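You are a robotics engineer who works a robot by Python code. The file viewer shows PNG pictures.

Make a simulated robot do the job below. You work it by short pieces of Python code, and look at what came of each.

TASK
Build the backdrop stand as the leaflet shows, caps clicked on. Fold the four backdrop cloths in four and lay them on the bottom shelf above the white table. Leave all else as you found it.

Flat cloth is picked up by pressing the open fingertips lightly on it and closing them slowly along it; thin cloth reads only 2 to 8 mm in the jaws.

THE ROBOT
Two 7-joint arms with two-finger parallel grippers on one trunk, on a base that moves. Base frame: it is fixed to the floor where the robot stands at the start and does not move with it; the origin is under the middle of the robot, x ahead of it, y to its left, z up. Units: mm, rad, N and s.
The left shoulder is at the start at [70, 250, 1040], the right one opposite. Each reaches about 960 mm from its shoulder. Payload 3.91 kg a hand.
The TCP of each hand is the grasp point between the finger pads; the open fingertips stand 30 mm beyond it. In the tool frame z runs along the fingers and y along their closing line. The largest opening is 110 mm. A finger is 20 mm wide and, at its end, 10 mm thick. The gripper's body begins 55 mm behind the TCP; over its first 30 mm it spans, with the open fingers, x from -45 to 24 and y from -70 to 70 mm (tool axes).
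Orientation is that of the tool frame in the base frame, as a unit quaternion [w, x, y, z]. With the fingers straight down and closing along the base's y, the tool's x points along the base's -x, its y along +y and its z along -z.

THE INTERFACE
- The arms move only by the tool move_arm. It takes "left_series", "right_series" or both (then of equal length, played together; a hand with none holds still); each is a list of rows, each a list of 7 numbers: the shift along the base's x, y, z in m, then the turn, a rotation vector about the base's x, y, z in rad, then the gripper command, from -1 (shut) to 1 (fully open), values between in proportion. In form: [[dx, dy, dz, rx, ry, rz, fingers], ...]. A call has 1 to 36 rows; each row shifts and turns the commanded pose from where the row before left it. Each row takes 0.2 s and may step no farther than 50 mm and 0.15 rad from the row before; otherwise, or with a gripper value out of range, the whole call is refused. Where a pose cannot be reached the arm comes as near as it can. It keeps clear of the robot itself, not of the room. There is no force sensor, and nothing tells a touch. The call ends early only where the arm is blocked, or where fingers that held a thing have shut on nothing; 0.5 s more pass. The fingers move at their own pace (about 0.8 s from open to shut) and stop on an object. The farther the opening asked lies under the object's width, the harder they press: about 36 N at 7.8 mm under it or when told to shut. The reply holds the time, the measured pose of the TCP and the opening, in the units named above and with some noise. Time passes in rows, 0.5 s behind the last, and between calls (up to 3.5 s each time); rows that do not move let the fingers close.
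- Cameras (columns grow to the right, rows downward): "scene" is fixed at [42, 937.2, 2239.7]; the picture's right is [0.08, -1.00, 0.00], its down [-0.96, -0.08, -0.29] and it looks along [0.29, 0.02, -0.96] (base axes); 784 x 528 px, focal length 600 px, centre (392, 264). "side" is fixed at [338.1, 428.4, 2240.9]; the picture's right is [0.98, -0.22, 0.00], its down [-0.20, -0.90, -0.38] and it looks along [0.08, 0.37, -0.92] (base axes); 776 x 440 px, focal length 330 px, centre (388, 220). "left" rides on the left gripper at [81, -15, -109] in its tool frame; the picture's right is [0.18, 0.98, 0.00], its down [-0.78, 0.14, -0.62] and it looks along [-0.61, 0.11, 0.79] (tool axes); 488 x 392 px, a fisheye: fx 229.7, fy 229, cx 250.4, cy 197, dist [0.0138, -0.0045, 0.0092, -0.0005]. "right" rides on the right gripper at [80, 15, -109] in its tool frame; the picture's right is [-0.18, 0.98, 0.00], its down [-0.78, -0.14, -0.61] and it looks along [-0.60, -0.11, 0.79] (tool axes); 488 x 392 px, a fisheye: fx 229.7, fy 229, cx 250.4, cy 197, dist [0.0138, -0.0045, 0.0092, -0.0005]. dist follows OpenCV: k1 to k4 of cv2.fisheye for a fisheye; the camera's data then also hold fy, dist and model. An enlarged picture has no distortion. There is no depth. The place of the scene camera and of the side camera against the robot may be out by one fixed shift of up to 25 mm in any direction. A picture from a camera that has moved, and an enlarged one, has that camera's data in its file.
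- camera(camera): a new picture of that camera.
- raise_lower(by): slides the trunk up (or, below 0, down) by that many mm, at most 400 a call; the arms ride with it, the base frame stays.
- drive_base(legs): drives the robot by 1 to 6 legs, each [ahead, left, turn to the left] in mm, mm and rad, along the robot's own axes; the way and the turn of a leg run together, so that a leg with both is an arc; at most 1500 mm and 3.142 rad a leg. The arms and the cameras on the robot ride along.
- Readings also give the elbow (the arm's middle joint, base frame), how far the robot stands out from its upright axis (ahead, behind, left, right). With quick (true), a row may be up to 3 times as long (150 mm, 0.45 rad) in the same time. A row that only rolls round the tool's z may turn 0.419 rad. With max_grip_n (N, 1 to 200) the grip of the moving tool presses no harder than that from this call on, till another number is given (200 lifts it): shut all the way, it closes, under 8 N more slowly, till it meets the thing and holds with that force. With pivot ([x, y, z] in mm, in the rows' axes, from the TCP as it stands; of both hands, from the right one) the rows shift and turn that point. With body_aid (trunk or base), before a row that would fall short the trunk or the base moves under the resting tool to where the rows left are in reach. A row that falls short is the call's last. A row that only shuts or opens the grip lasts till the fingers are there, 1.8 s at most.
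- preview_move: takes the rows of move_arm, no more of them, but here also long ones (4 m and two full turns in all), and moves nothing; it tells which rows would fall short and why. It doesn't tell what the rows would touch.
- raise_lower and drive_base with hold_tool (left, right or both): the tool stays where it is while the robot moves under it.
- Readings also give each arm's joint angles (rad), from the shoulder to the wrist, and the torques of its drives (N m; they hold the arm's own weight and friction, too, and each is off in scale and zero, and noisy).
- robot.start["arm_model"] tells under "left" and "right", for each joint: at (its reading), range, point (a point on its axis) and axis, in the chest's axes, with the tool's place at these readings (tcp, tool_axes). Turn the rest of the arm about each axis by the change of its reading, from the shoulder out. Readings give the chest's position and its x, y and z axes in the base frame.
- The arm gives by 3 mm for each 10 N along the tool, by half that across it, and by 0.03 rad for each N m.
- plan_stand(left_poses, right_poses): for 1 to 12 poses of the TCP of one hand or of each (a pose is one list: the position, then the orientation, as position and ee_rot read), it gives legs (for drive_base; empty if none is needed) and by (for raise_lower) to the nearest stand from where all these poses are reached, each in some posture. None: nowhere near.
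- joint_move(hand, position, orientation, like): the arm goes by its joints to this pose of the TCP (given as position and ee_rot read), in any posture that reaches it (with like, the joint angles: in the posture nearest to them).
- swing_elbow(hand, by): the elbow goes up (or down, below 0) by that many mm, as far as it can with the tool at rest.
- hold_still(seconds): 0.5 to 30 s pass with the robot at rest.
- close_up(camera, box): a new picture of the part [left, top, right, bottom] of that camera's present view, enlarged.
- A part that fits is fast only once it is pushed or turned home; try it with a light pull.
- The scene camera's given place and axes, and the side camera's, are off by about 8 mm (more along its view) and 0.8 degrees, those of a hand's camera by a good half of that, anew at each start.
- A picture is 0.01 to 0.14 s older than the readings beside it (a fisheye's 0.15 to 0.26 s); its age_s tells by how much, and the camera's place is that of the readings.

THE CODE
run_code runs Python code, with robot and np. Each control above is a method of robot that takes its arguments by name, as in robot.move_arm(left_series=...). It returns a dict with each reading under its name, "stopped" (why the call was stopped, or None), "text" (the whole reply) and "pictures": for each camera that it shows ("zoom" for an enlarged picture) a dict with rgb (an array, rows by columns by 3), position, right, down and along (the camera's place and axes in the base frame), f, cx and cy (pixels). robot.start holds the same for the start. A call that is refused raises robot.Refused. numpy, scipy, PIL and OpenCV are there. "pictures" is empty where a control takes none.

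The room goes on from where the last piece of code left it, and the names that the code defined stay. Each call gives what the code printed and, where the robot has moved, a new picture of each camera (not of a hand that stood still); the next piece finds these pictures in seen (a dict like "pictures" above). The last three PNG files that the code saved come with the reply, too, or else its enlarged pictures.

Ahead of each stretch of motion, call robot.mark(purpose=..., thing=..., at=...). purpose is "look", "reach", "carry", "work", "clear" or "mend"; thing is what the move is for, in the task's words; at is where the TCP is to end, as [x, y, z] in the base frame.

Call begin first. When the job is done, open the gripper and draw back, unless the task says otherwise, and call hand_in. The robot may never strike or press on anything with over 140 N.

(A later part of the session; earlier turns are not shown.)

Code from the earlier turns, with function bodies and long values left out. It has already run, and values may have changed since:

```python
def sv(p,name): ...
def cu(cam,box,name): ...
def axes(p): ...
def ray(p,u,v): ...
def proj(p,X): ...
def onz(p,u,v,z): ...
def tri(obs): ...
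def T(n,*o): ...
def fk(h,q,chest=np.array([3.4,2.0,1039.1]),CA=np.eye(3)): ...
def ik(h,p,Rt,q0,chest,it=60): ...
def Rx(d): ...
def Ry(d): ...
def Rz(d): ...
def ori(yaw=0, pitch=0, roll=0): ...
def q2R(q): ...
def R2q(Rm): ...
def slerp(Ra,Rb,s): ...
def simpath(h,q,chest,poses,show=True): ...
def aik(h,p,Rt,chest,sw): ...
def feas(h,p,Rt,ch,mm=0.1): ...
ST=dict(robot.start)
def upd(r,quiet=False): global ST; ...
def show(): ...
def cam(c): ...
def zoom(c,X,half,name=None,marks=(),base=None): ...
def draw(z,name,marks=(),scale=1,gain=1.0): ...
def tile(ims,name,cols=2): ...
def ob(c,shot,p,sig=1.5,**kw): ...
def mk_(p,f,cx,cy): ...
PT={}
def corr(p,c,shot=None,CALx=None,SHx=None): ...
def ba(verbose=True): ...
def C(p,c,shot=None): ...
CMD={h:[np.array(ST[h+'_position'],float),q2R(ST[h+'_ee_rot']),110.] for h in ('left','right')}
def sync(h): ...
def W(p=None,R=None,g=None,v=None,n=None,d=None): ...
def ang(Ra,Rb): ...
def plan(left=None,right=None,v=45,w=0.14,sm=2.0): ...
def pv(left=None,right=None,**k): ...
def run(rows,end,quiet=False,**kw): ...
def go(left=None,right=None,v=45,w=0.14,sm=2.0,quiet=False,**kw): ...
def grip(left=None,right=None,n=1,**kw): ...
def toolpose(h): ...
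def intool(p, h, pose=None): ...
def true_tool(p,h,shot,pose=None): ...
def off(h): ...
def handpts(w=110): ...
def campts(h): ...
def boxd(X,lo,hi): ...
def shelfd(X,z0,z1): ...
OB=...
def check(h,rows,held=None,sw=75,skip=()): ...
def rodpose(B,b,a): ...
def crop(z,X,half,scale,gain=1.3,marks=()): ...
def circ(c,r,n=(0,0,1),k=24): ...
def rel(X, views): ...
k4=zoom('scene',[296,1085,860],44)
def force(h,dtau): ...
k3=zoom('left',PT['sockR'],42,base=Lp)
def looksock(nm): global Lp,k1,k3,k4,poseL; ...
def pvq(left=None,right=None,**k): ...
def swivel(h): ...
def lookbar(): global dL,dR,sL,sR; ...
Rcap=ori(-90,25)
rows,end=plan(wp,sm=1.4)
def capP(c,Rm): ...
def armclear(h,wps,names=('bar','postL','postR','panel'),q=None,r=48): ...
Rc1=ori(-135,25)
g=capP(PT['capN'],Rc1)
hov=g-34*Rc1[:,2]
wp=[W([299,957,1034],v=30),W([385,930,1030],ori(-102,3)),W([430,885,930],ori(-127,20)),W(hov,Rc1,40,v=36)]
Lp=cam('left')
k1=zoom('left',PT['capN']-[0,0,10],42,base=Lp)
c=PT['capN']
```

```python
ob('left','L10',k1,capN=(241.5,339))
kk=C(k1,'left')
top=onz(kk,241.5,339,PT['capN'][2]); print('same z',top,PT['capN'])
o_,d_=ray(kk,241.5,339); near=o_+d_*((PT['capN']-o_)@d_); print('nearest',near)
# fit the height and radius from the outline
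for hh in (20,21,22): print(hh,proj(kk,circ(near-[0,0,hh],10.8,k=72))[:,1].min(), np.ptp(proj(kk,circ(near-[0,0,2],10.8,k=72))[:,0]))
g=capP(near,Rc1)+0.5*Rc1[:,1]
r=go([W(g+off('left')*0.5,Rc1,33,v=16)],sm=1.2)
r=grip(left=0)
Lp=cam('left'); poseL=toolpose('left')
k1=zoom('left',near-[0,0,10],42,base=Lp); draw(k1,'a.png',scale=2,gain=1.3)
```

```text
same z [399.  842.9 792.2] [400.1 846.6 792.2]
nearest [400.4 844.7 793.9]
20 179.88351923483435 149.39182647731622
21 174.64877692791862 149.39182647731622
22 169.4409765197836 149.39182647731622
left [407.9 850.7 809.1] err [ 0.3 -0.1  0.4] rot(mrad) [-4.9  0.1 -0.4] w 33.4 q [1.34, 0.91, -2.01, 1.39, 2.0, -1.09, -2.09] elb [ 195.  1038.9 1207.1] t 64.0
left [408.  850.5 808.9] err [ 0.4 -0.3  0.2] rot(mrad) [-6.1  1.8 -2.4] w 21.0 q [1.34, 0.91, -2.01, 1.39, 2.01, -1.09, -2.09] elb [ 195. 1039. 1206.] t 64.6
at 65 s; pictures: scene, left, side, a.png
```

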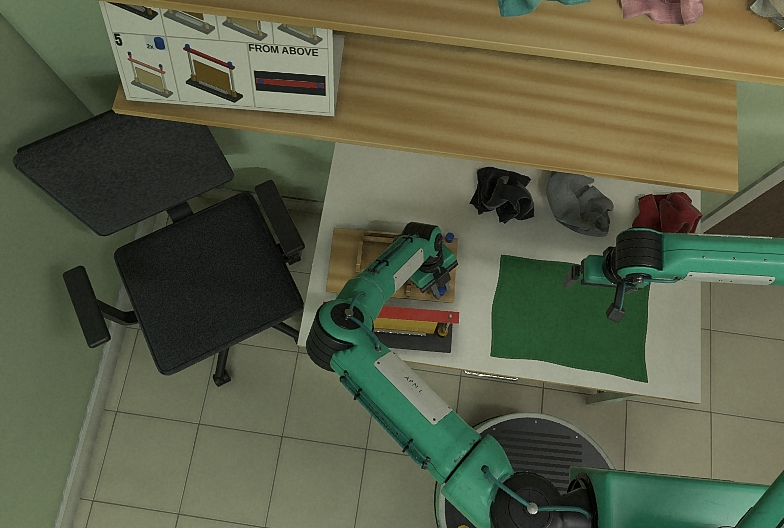

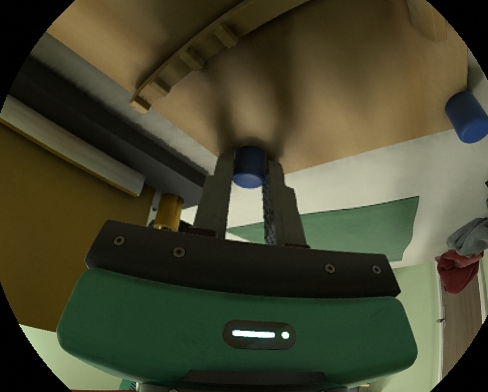

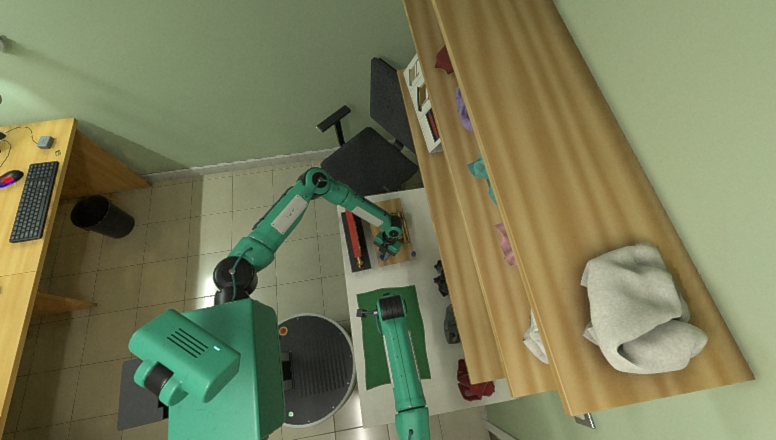

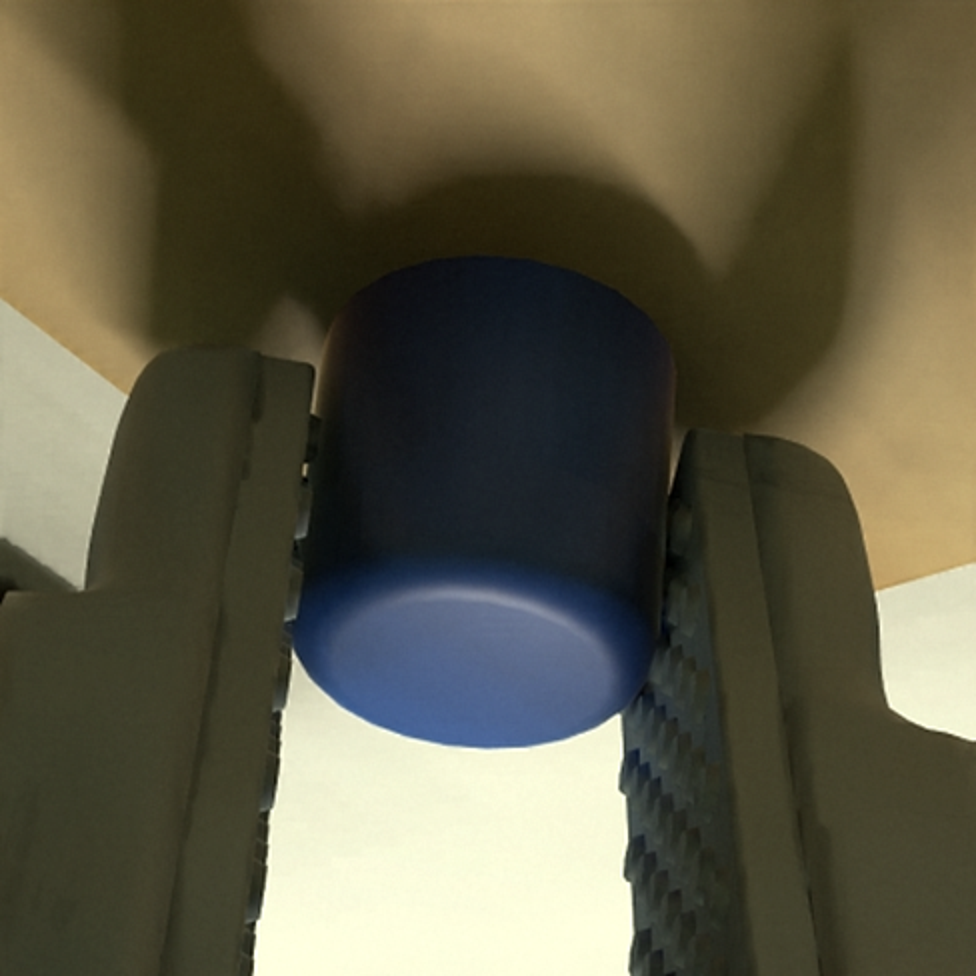

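```python
kt=intool(k1,'left',poseL); o_,d_=ray(kt,236.5,330.5)
capAx=poseL[1].T@np.array([0,0,1.])
for s in np.arange(130,160,4.):
    X=o_+d_*s; print(s,X,np.ptp(proj(kt,circ(X-2.5*capAx,11,capAx,72))[:,0]),proj(kt,circ(X-22*capAx,11,capAx,72))[:,1].min())
print(poseL[1].T@(near-poseL[0]))
capT=poseL[1].T@(near-poseL[0]); capT=o_+d_*((capT-o_)@d_); print(capT)
Rc2=Rz(45)@poseL[1]
tgt=PT['pinR']+[0,0,29]-Rc2@capT
wp=[W(d=[3,0,28],v=22),W([410,852,960],slerp(poseL[1],Rc2,0.35)),W([365,848,1052],slerp(poseL[1],Rc2,0.8)),W(tgt+[0,0,14],Rc2,v=35),W(tgt,v=12)]
cappts=np.r_[circ(capT,11,capAx,8),circ(capT-22*capAx,11,capAx,8)]
rows,end=plan(wp,sm=1.4); check('left',rows,cappts,sw=100); print(pvq(wp,sm=1.4),tgt)
```

```text
130.0 [ 9.8 -2.6  0.7] 214.7763397730233 88.99368079050748
134.0 [ 7.6 -2.3  4.1] 208.37786727303217 96.1918018338734
138.0 [ 5.4 -1.9  7.4] 202.3496091443792 102.97342345059263
142.0 [ 3.2 -1.6 10.7] 196.66033756561973 109.37367859135651
146.0 [ 0.9 -1.2 14. ] 191.2822408265268 115.42385684949477
150.0 [-1.3 -0.9 17.3] 186.19078547811066 121.15191602389928
154.0 [-3.5 -0.5 20.7] 181.37668821581852 126.58291409192816
158.0 [-5.7 -0.2 24. ] 176.8052605812122 131.73937567372957
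[-2.2 -1.3 17.6]
[-1.6 -0.8 17.9]
left 12 rows {('hand', 'tray'): (9.0, 0), ('hand', 'table'): (17.0, 0), ('held', 'tray'): (1.6, 0), ('held', 'table'): (9.6, 0), ('arm', 'bar'): (34.4, 0), ('hand', 'bar'): (25.5, 11), ('hand', 'postR'): (7.5, 11), ('held', 'postR'): (1.5, 11), ('held', 'bar'): (18.1, 11)}
every row is in reach [ 297.5  845.9 1035.6]
at 65 s; pictures: scene, side
```

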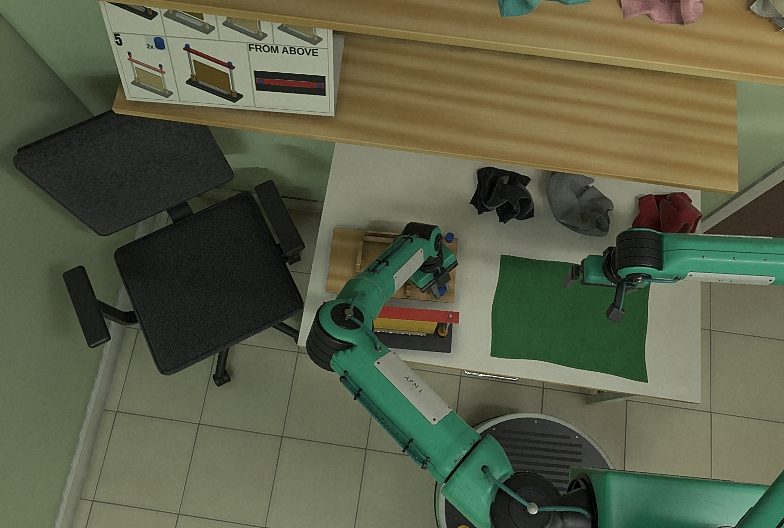

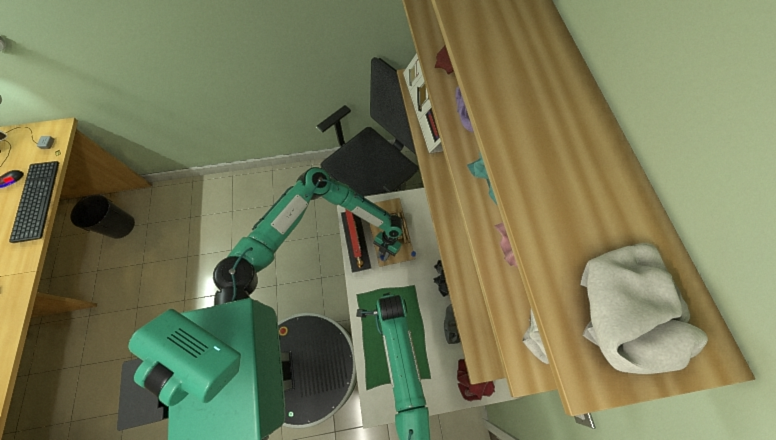

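```python
tgt=tgt+[0,0,4]
wp=[W(d=[3,0,28],v=22),W([410,852,960],slerp(poseL[1],Rc2,0.35)),W([365,848,1054],slerp(poseL[1],Rc2,0.8)),W(tgt+[0,0,12],Rc2,v=35),W(tgt,v=12)]
robot.mark(purpose='carry',thing='first cap',at=[297,846,1016])
r=go(wp,sm=1.4)
def lookcap(nm):
    global Lp,poseL,k1,k3,k4
    Lp=cam('left'); poseL=toolpose('left'); X=PT[nm]+[0,0,12]
    k1=zoom('left',X,42,base=Lp); k3=zoom('side',PT[nm],36.6); k4=zoom('scene',PT[nm],44)
    tile([crop(C(k4,'scene'),X,61,4,1.8,[PT[nm]]),crop(C(k3,'side'),X,40,6,1.8,[PT[nm]])],'a.png',2)
    draw(C(k1,'left'),'b.png',[PT[nm],poseL[0]+poseL[1]@capT],scale=2,gain=1.3)
lookcap('pinR')
```

```text
left [ 297.7  845.9 1040.1] err [ 0.2 -0.   0.5] rot(mrad) [-1.4 -1.7  0.6] w 20.9 q [1.75, 1.5, -1.94, 2.15, 1.85, -1.15, -1.03] elb [  -9.1 1131.8 1276.1] t 67.2
at 67 s; pictures: scene, left, side, a.png, b.png
```

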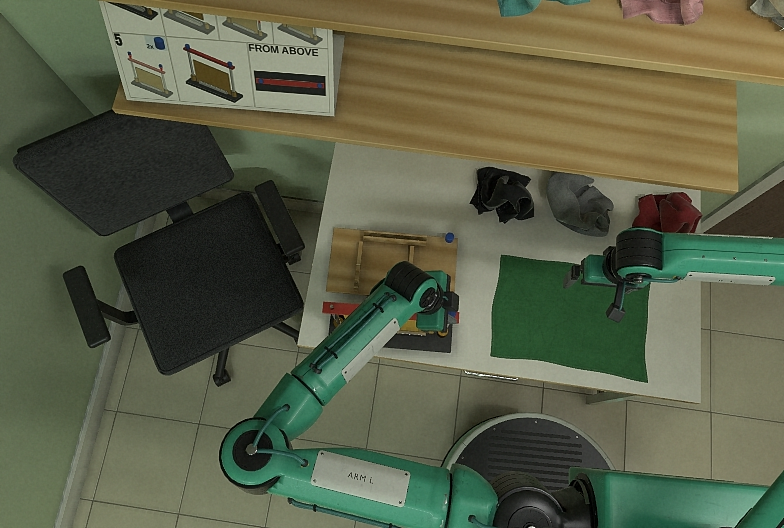

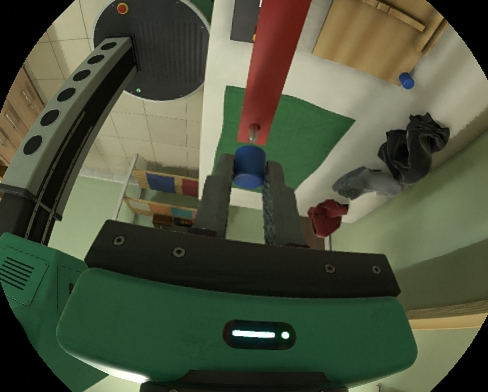

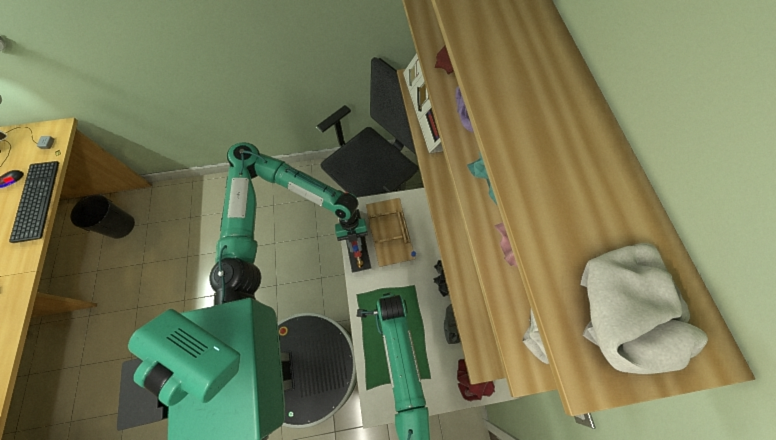

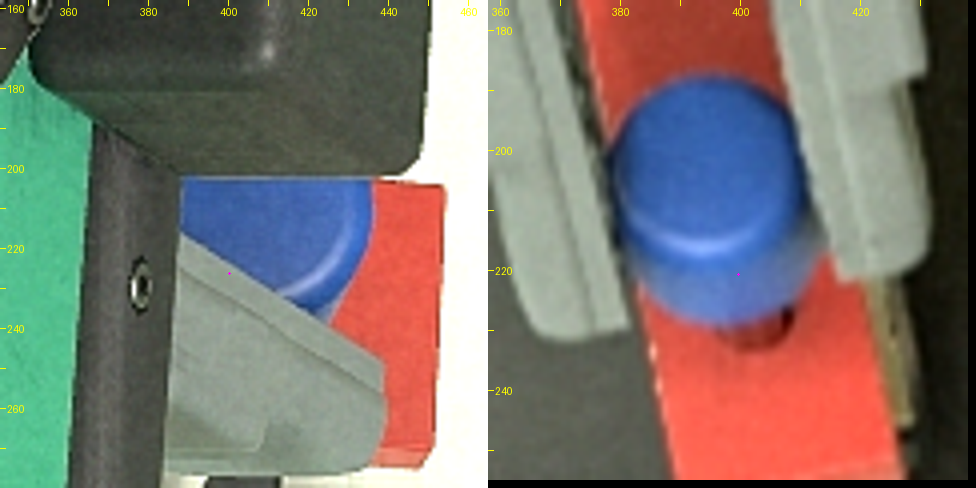

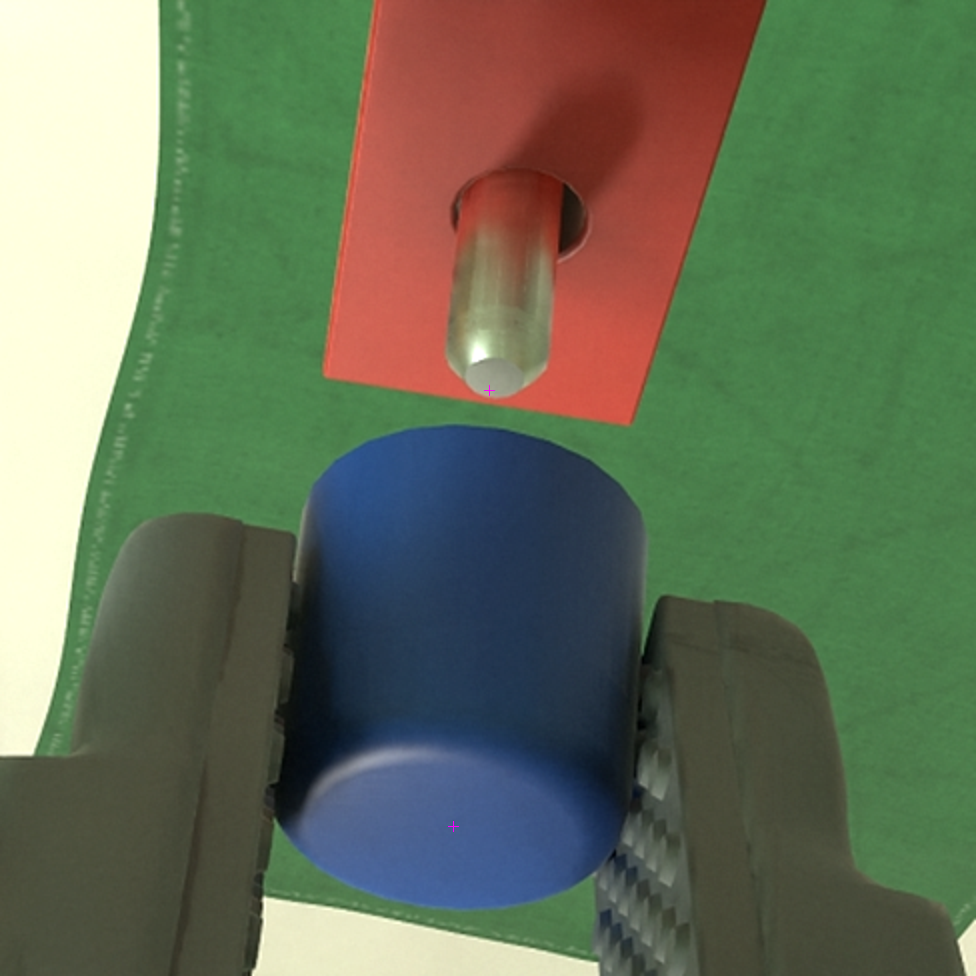

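```python
dT,res=rel(PT['pinR'],[(C(k1,'left'),(247,189),(223.5,414.5)),(C(k3,'side'),(400,221.3),(394.7,201.5))]); print('top',dT,res)
dB,res=rel(PT['pinR'],[(C(k1,'left'),(247,189),(237,261)),(C(k3,'side'),(400,221.3),(397.3,214))]); print('bottom',dB,res)
print('scene top',onz(C(k4,'scene'),404.6,207,PT['pinR'][2]+dT[2])-onz(C(k4,'scene'),399,226.5,PT['pinR'][2]))
kk=C(k1,'left'); o_,d_=ray(kk,247,189); pin=o_+d_*((PT['pinR']-o_)@d_); print(pin-PT['pinR'], poseL[0]+poseL[1]@capT-pin)
```

```text
top [-0.2  1.9 35.8] [0.4, 0.4]
bottom [-0.5  1.1 12.7] [0.1, 0.1]
scene top [-0.7  1.5 35.8]
[ 0.2  0.6 -0.6] [ 0.  -0.6 34.1]
at 67 s; pictures: none, as the robot has not moved
```

```python
robot.mark(purpose='work',thing='first cap',at=[298,845,1012])
tq0=np.array(ST['left_joint torques']); z0=ST['left_position'][2]
r=go([W(d=[0.4,-1.1,-8],v=8),W(d=[0,0,-20],v=5)],sm=0.6)
print('down',z0-ST['left_position'][2],force('left',np.array(ST['left_joint torques'])-tq0))
lookcap('pinR')
```

```text
left [ 298.4  844.6 1015.9] err [ 0.5 -0.2  4.3] rot(mrad) [-4.2 -4.5  1.2] w 20.9 q [1.7, 1.48, -1.96, 2.13, 1.83, -1.09, -1.05] elb [  -1.9 1131.  1274. ] t 68.5
down 24.199999999999932 [-0.5  0.5  8.3]
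at 69 s; pictures: scene, left, side, a.png, b.png
```

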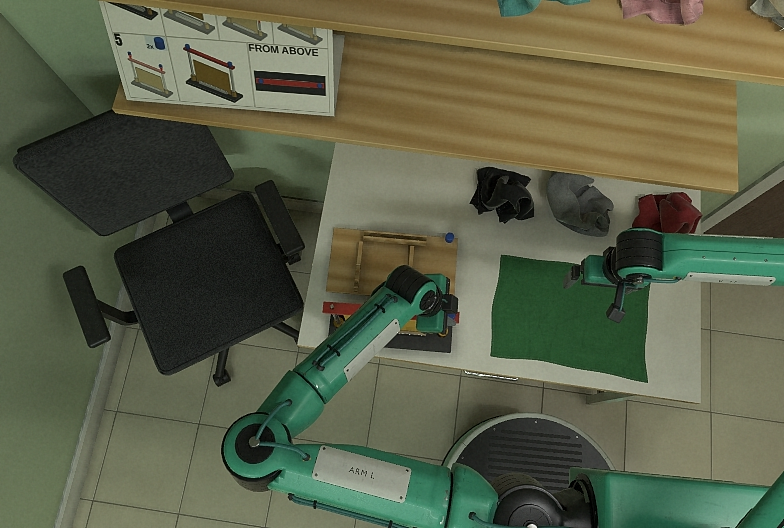

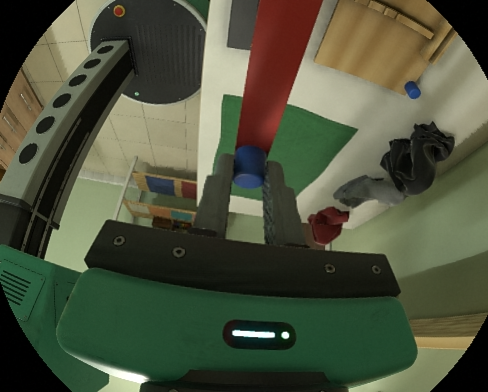

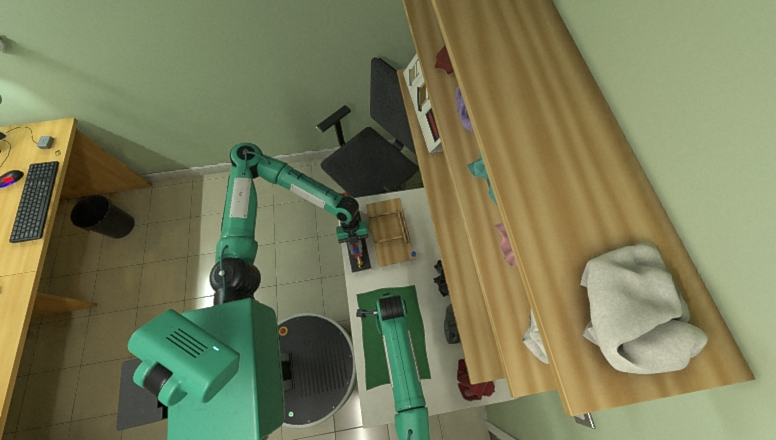

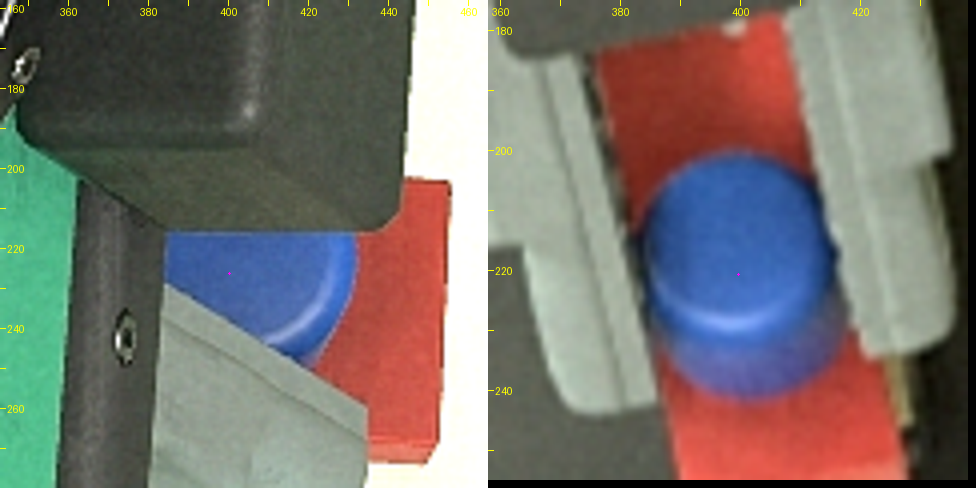

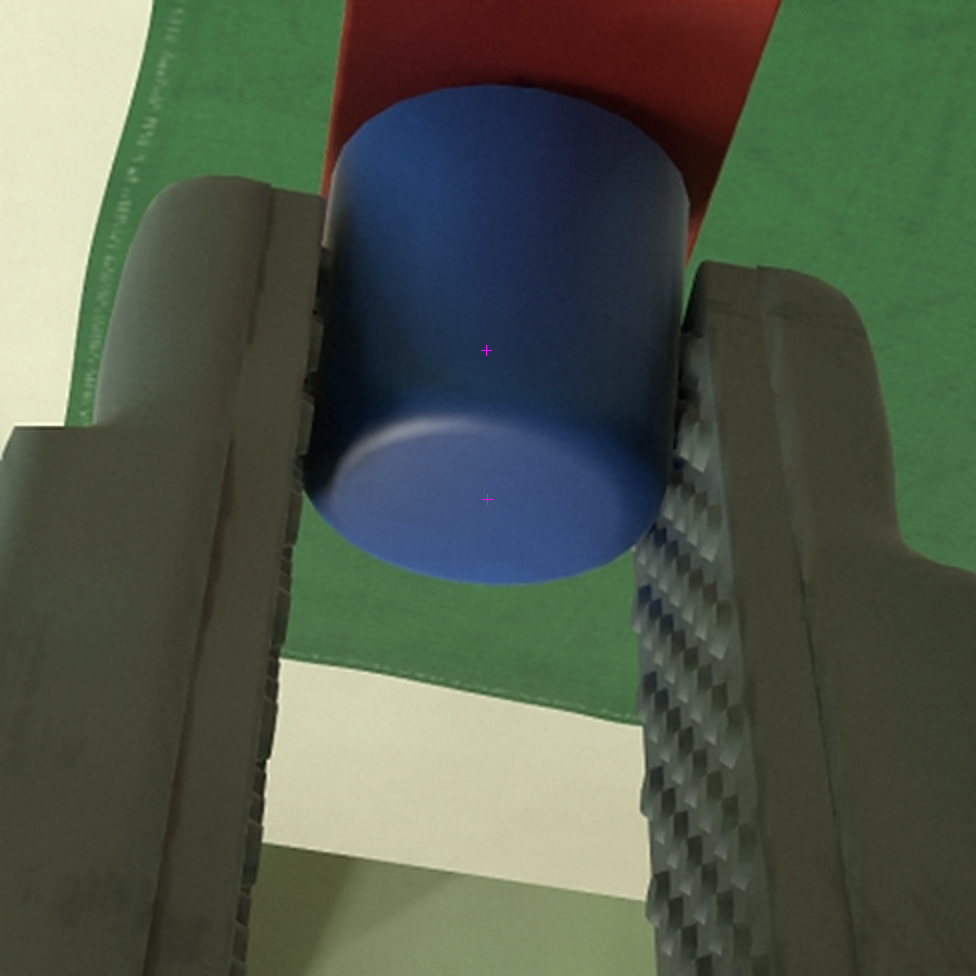

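```python
def press(steps,dz=-5):
    for i in range(steps):
        zb_=ST['left_position'][2]
        go([W(d=[0,0,dz],v=3)],sm=0.2,quiet=True)
        p=np.array(ST['left_position']); print('z',p,'lag %.1f'%(p[2]-CMD['left'][0][2]),'F',force('left',np.array(ST['left_joint torques'])-tq0),'w',ST['left_grip_width'])
        if zb_-p[2]>1.5: print('gave'); break
press(3)
lookcap('pinR')
```

```text
z [ 297.8  845.1 1014.6] lag 8.0 F [-0.   0.1 17.1] w 20.9
z [ 298.7  844.9 1014. ] lag 12.4 F [ 0.5  0.2 28. ] w 21.0
z [ 298.5  844.6 1009.7] lag 13.1 F [ 2.7 -1.4 26.3] w 21.0
gave
at 71 s; pictures: scene, left, side, a.png, b.png
```

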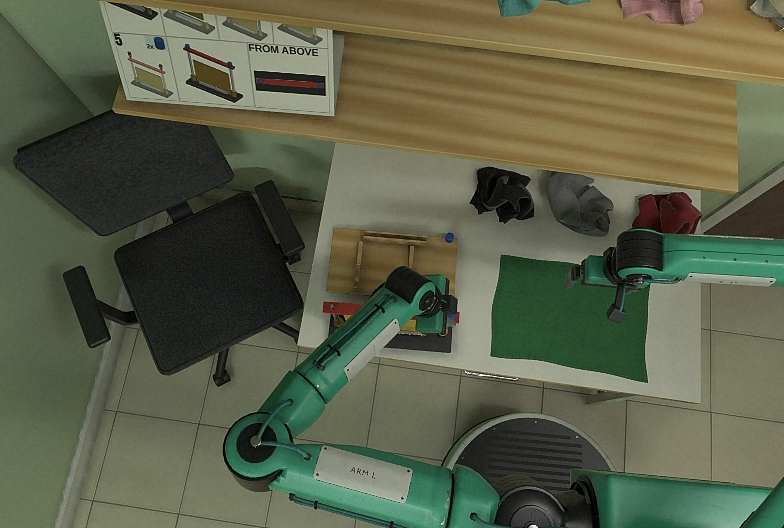

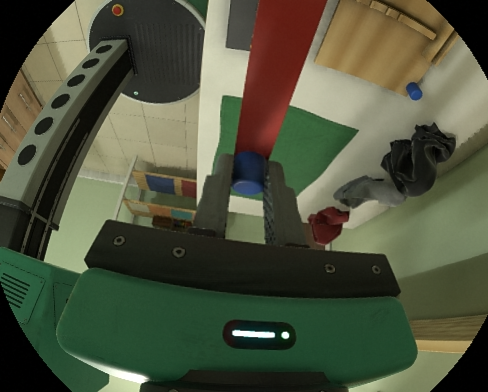

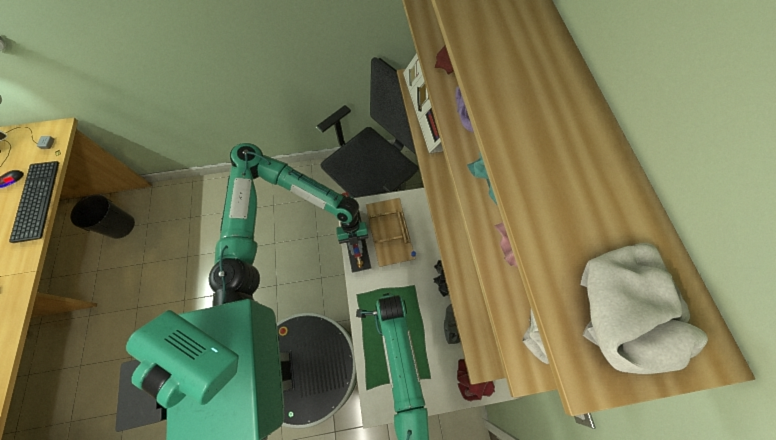

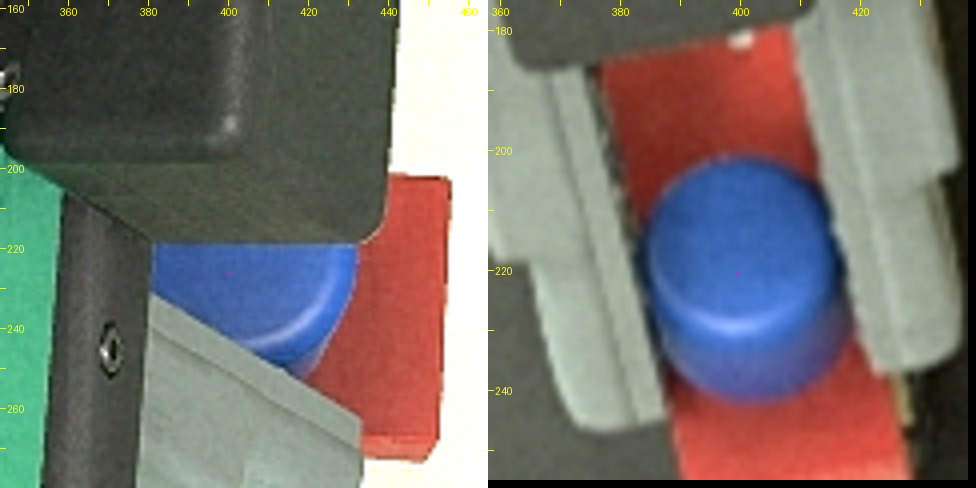

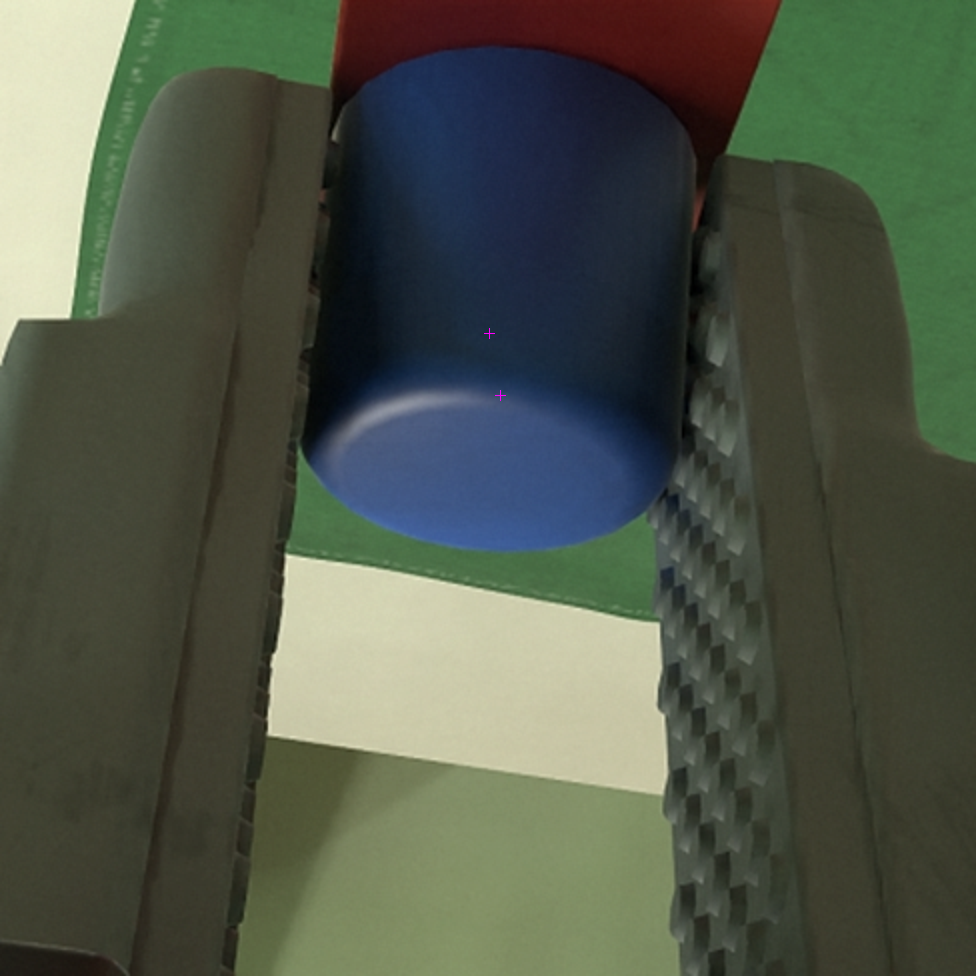

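```python
kk=C(k1,'left'); kt=intool(k1,'left',poseL)
# cap top from its width (189 px) and centre
o_,d_=ray(kk,245,235)
for s in np.arange(140,152,2.):
    X=o_+d_*s; print(s,X-PT['pinR'],np.ptp(proj(kk,circ(X-[0,0,2.5],11,k=72))[:,0]).round(1),proj(kk,circ(X-[0,0,22],11,k=72))[:,1].min().round(1))
# bar edges seen now: intersect with candidate heights, width must be 24
for dz in (-17,-15,-13,-11):
    a=onz(kk,170.5,2,PT['pinR'][2]+dz); b=onz(kk,389,2,PT['pinR'][2]+dz); print(dz,a,b,b[0]-a[0])
print('bar width',PT['barFL']-PT['barNL'],PT['barFR']-PT['barNR'])
k5=zoom('left',PT['pinR']-[0,0,12],42); draw(k5,'a.png',scale=2,gain=2.0)
```

```text
140.0 [ 0.1  6.  12.2] 202.4 6.7
142.0 [ 0.3  4.2 11.2] 199.6 9.9
144.0 [ 0.5  2.5 10.3] 196.8 13.0
146.0 [0.6 0.7 9.3] 194.1 16.1
148.0 [ 0.8 -1.   8.4] 191.5 19.0
150.0 [ 1.  -2.8  7.4] 189.0 21.9
-17 [285.7 843.  974.1] [310.3 849.  974.1] 24.623258147701392
-15 [285.7 845.5 976.1] [309.8 851.5 976.1] 24.10982956552789
-13 [285.7 848.  978.1] [309.2 853.9 978.1] 23.596400983354442
-11 [285.6 850.6 980.1] [308.7 856.3 980.1] 23.08297240118094
bar width [23.8  0.8 -0.4] [22.9 -0.1  1.7]
at 71 s; pictures: a.png
```

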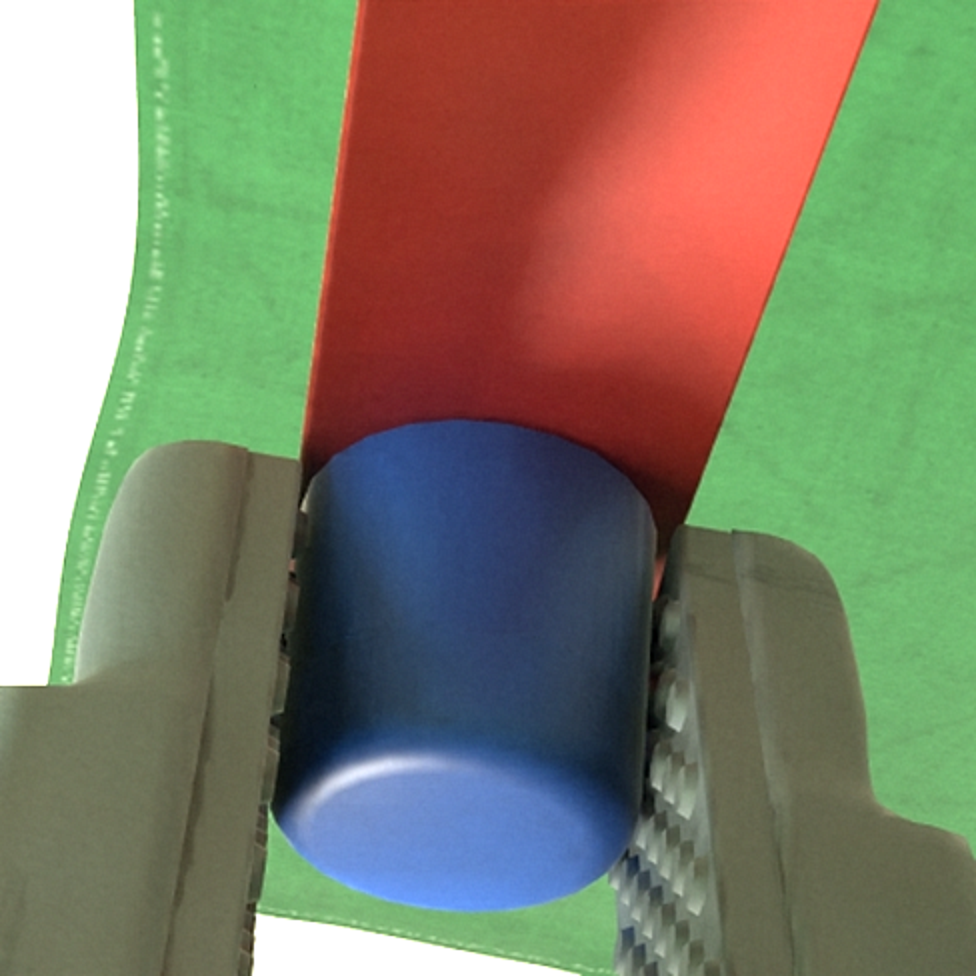

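```python
s0=zoom('side',PT['pinR'],36.6); kb0=k5; pb0=toolpose('left')
r=go([W(p=[CMD['left'][0][0],CMD['left'][0][1],1016],v=6)],sm=0.5)
print(force('left',np.array(ST['left_joint torques'])-tq0))
s1=zoom('side',PT['pinR'],36.6); k5=zoom('left',poseL[0]+poseL[1]@capT+[0,0,-8],42)
tile([crop(C(s0,'side'),PT['pinR']-[0,0,40],80,3,1.5),crop(C(s1,'side'),PT['pinR']-[0,0,40],80,3,1.5),draw(kb0,None,gain=1.5),draw(k5,None,gain=1.5)],'a.png')
```

```text
left [ 297.6  844.7 1016.4] err [-0.3 -0.1  0.4] rot(mrad) [-3.1 -6.2  0.1] w 21.0 q [1.69, 1.49, -1.94, 2.14, 1.82, -1.09, -1.04] elb [  -3.  1131.9 1274.1] t 71.8
[ 1.2 -0.5 -2. ]
at 72 s; pictures: scene, left, side, a.png
```

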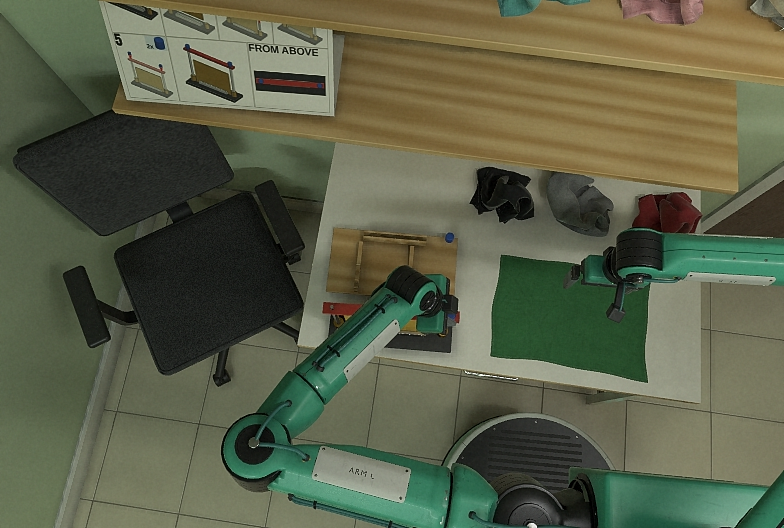

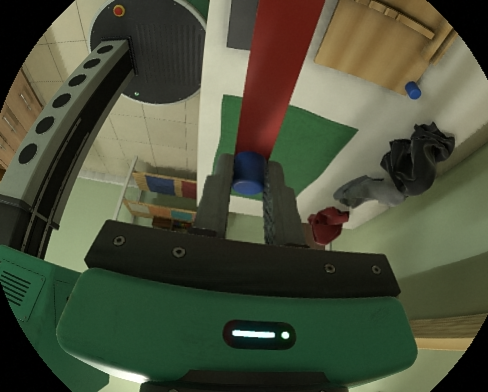

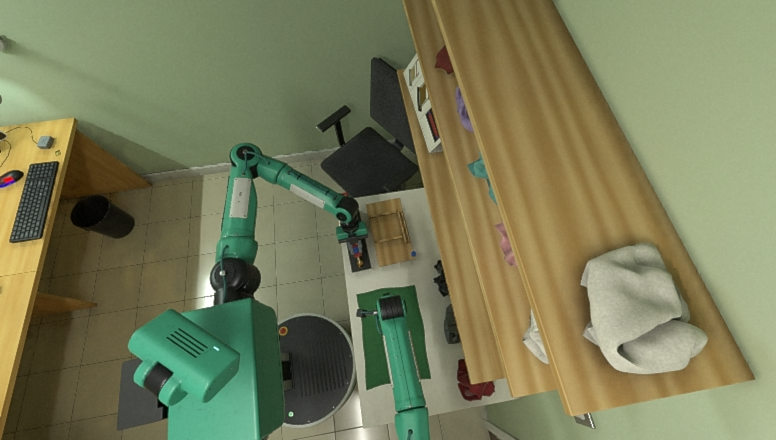

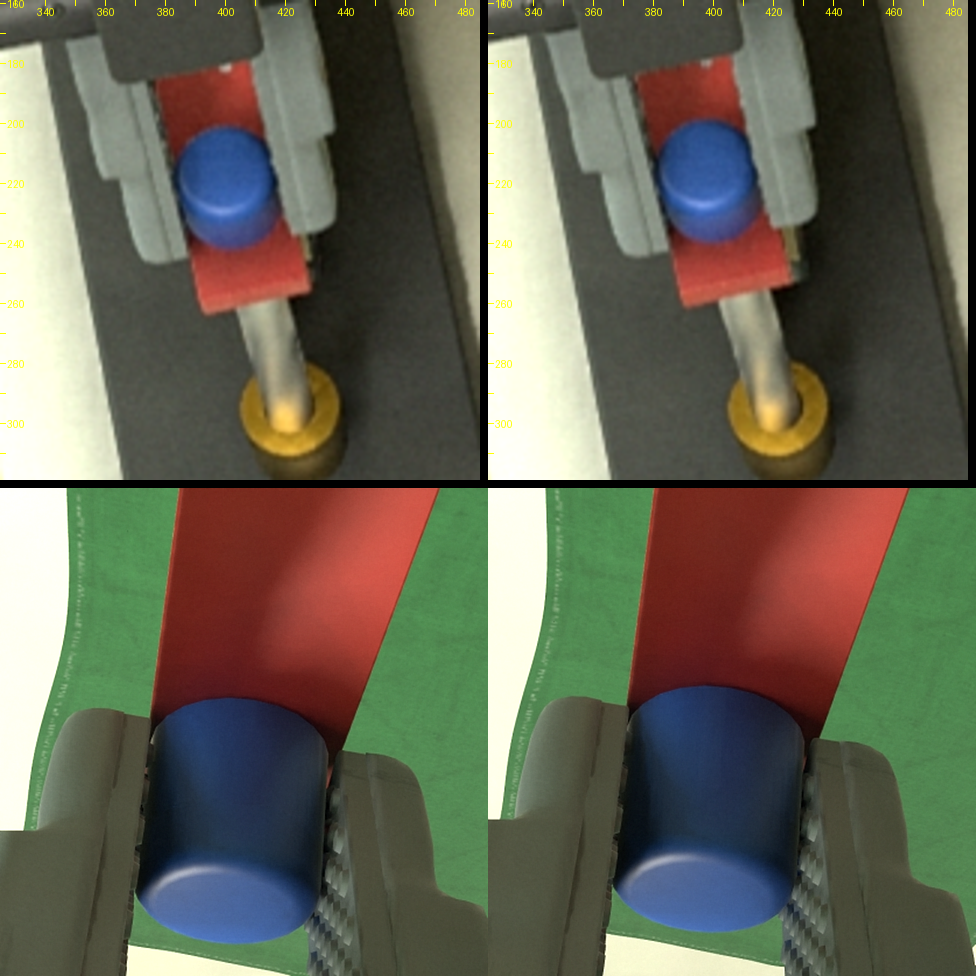

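```python
r=go([W(p=[CMD['left'][0][0],CMD['left'][0][1],1007.5],v=6)],sm=0.4)
robot.mark(purpose='clear',thing='first cap',at=[300,850,1050])
r=grip(left=40,quiet=True)
OB['postR']=([285,825,783],[308,848,1000])
Rc1=ori(-90,25); g=capP(PT['capF']+[0.3,-1,1.5],Rc1); hov=g-34*Rc1[:,2]
robot.mark(purpose='reach',thing='second cap',at=g.round().tolist())
wp=[W([299,850,1050],v=30),W([390,848,1040]),W([490,850,930],Rc1),W(hov,Rc1,40,v=36)]
rows,end=plan(wp,sm=1.4); check('left',rows,sw=100); armclear('left',wp+[W(g)]); t_=pvq(wp+[W(g)],sm=1.4); print(t_)
```

```text
left [ 298.1  845.2 1009.8] err [0.2 0.4 2.3] rot(mrad) [-5.9 -3.4 -0.5] w 21.0 q [1.68, 1.48, -1.95, 2.13, 1.82, -1.07, -1.05] elb [  -0.8 1131.  1272.9] t 72.4
left 12 rows {('hand', 'postR'): (4.7, 1), ('hand', 'bar'): (6.3, 0), ('hand', 'tray'): (36.4, 11)}
   [ 299.  850. 1050.] clear 153 shelf 248 err 0.000 [1.73, 1.5, -1.9, 2.13, 1.87, -1.17, -1.04] [  -7.4 1132.4 1277.8]
   [ 390.  848. 1040.] clear 186 shelf 163 err 0.000 [1.7, 1.28, -1.9, 1.87, 1.95, -1.14, -1.12] [  76.8 1112.6 1287.6]
   [490. 850. 930.] clear 140 shelf 62 err 0.000 [1.49, 1.0, -1.92, 1.44, 2.05, -1.01, -1.34] [ 176.6 1060.3 1251.1]
   [542.5 856.2 839.5] clear 96 shelf 60 err 0.000 [1.3, 0.79, -1.87, 1.07, 2.15, -0.99, -1.56] [ 227.2 1006.5 1193.4]
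   [542.5 841.9 808.7] clear 77 shelf 92 err 0.000 [1.25, 0.74, -1.87, 1.02, 2.16, -0.95, -1.58] [ 234.8  992.  1175.2]
every row is in reach
at 73 s; pictures: scene, left, side
```

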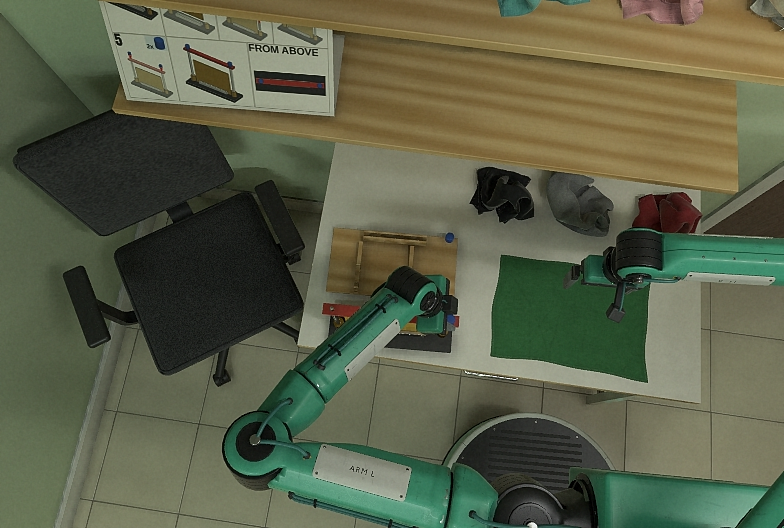

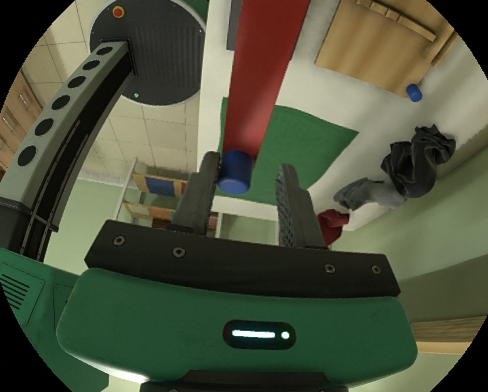

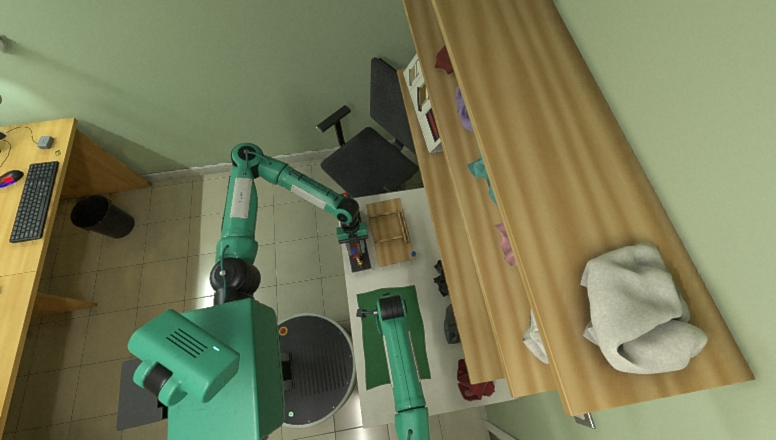

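```python
wp=[W([294,848,1030],v=20),W([297,850,1056],v=30),W([390,848,1045]),W([490,850,930],Rc1),W(hov,Rc1,40,v=36)]
r=go(wp,sm=1.2)
Lp=cam('left'); poseL=toolpose('left')
k1=zoom('left',PT['capF']-[0,0,10],42,base=Lp)
c=PT['capF']
draw(C(k1,'left'),'a.png',[c],scale=2,gain=1.2)
z1=zoom('scene',[296,900,900],60,'b.png'); z2=zoom('side',[296,900,900],40,'c.png')
```

```text
left [543.1 856.4 839.8] err [0.6 0.2 0.3] rot(mrad) [-2.8  4.9 -4. ] w 40.0 q [1.32, 0.8, -1.89, 1.08, 2.16, -0.98, -1.56] elb [ 226.  1009.  1199.2] t 75.8
at 76 s; pictures: scene, left, side, a.png, b.png, c.png
```

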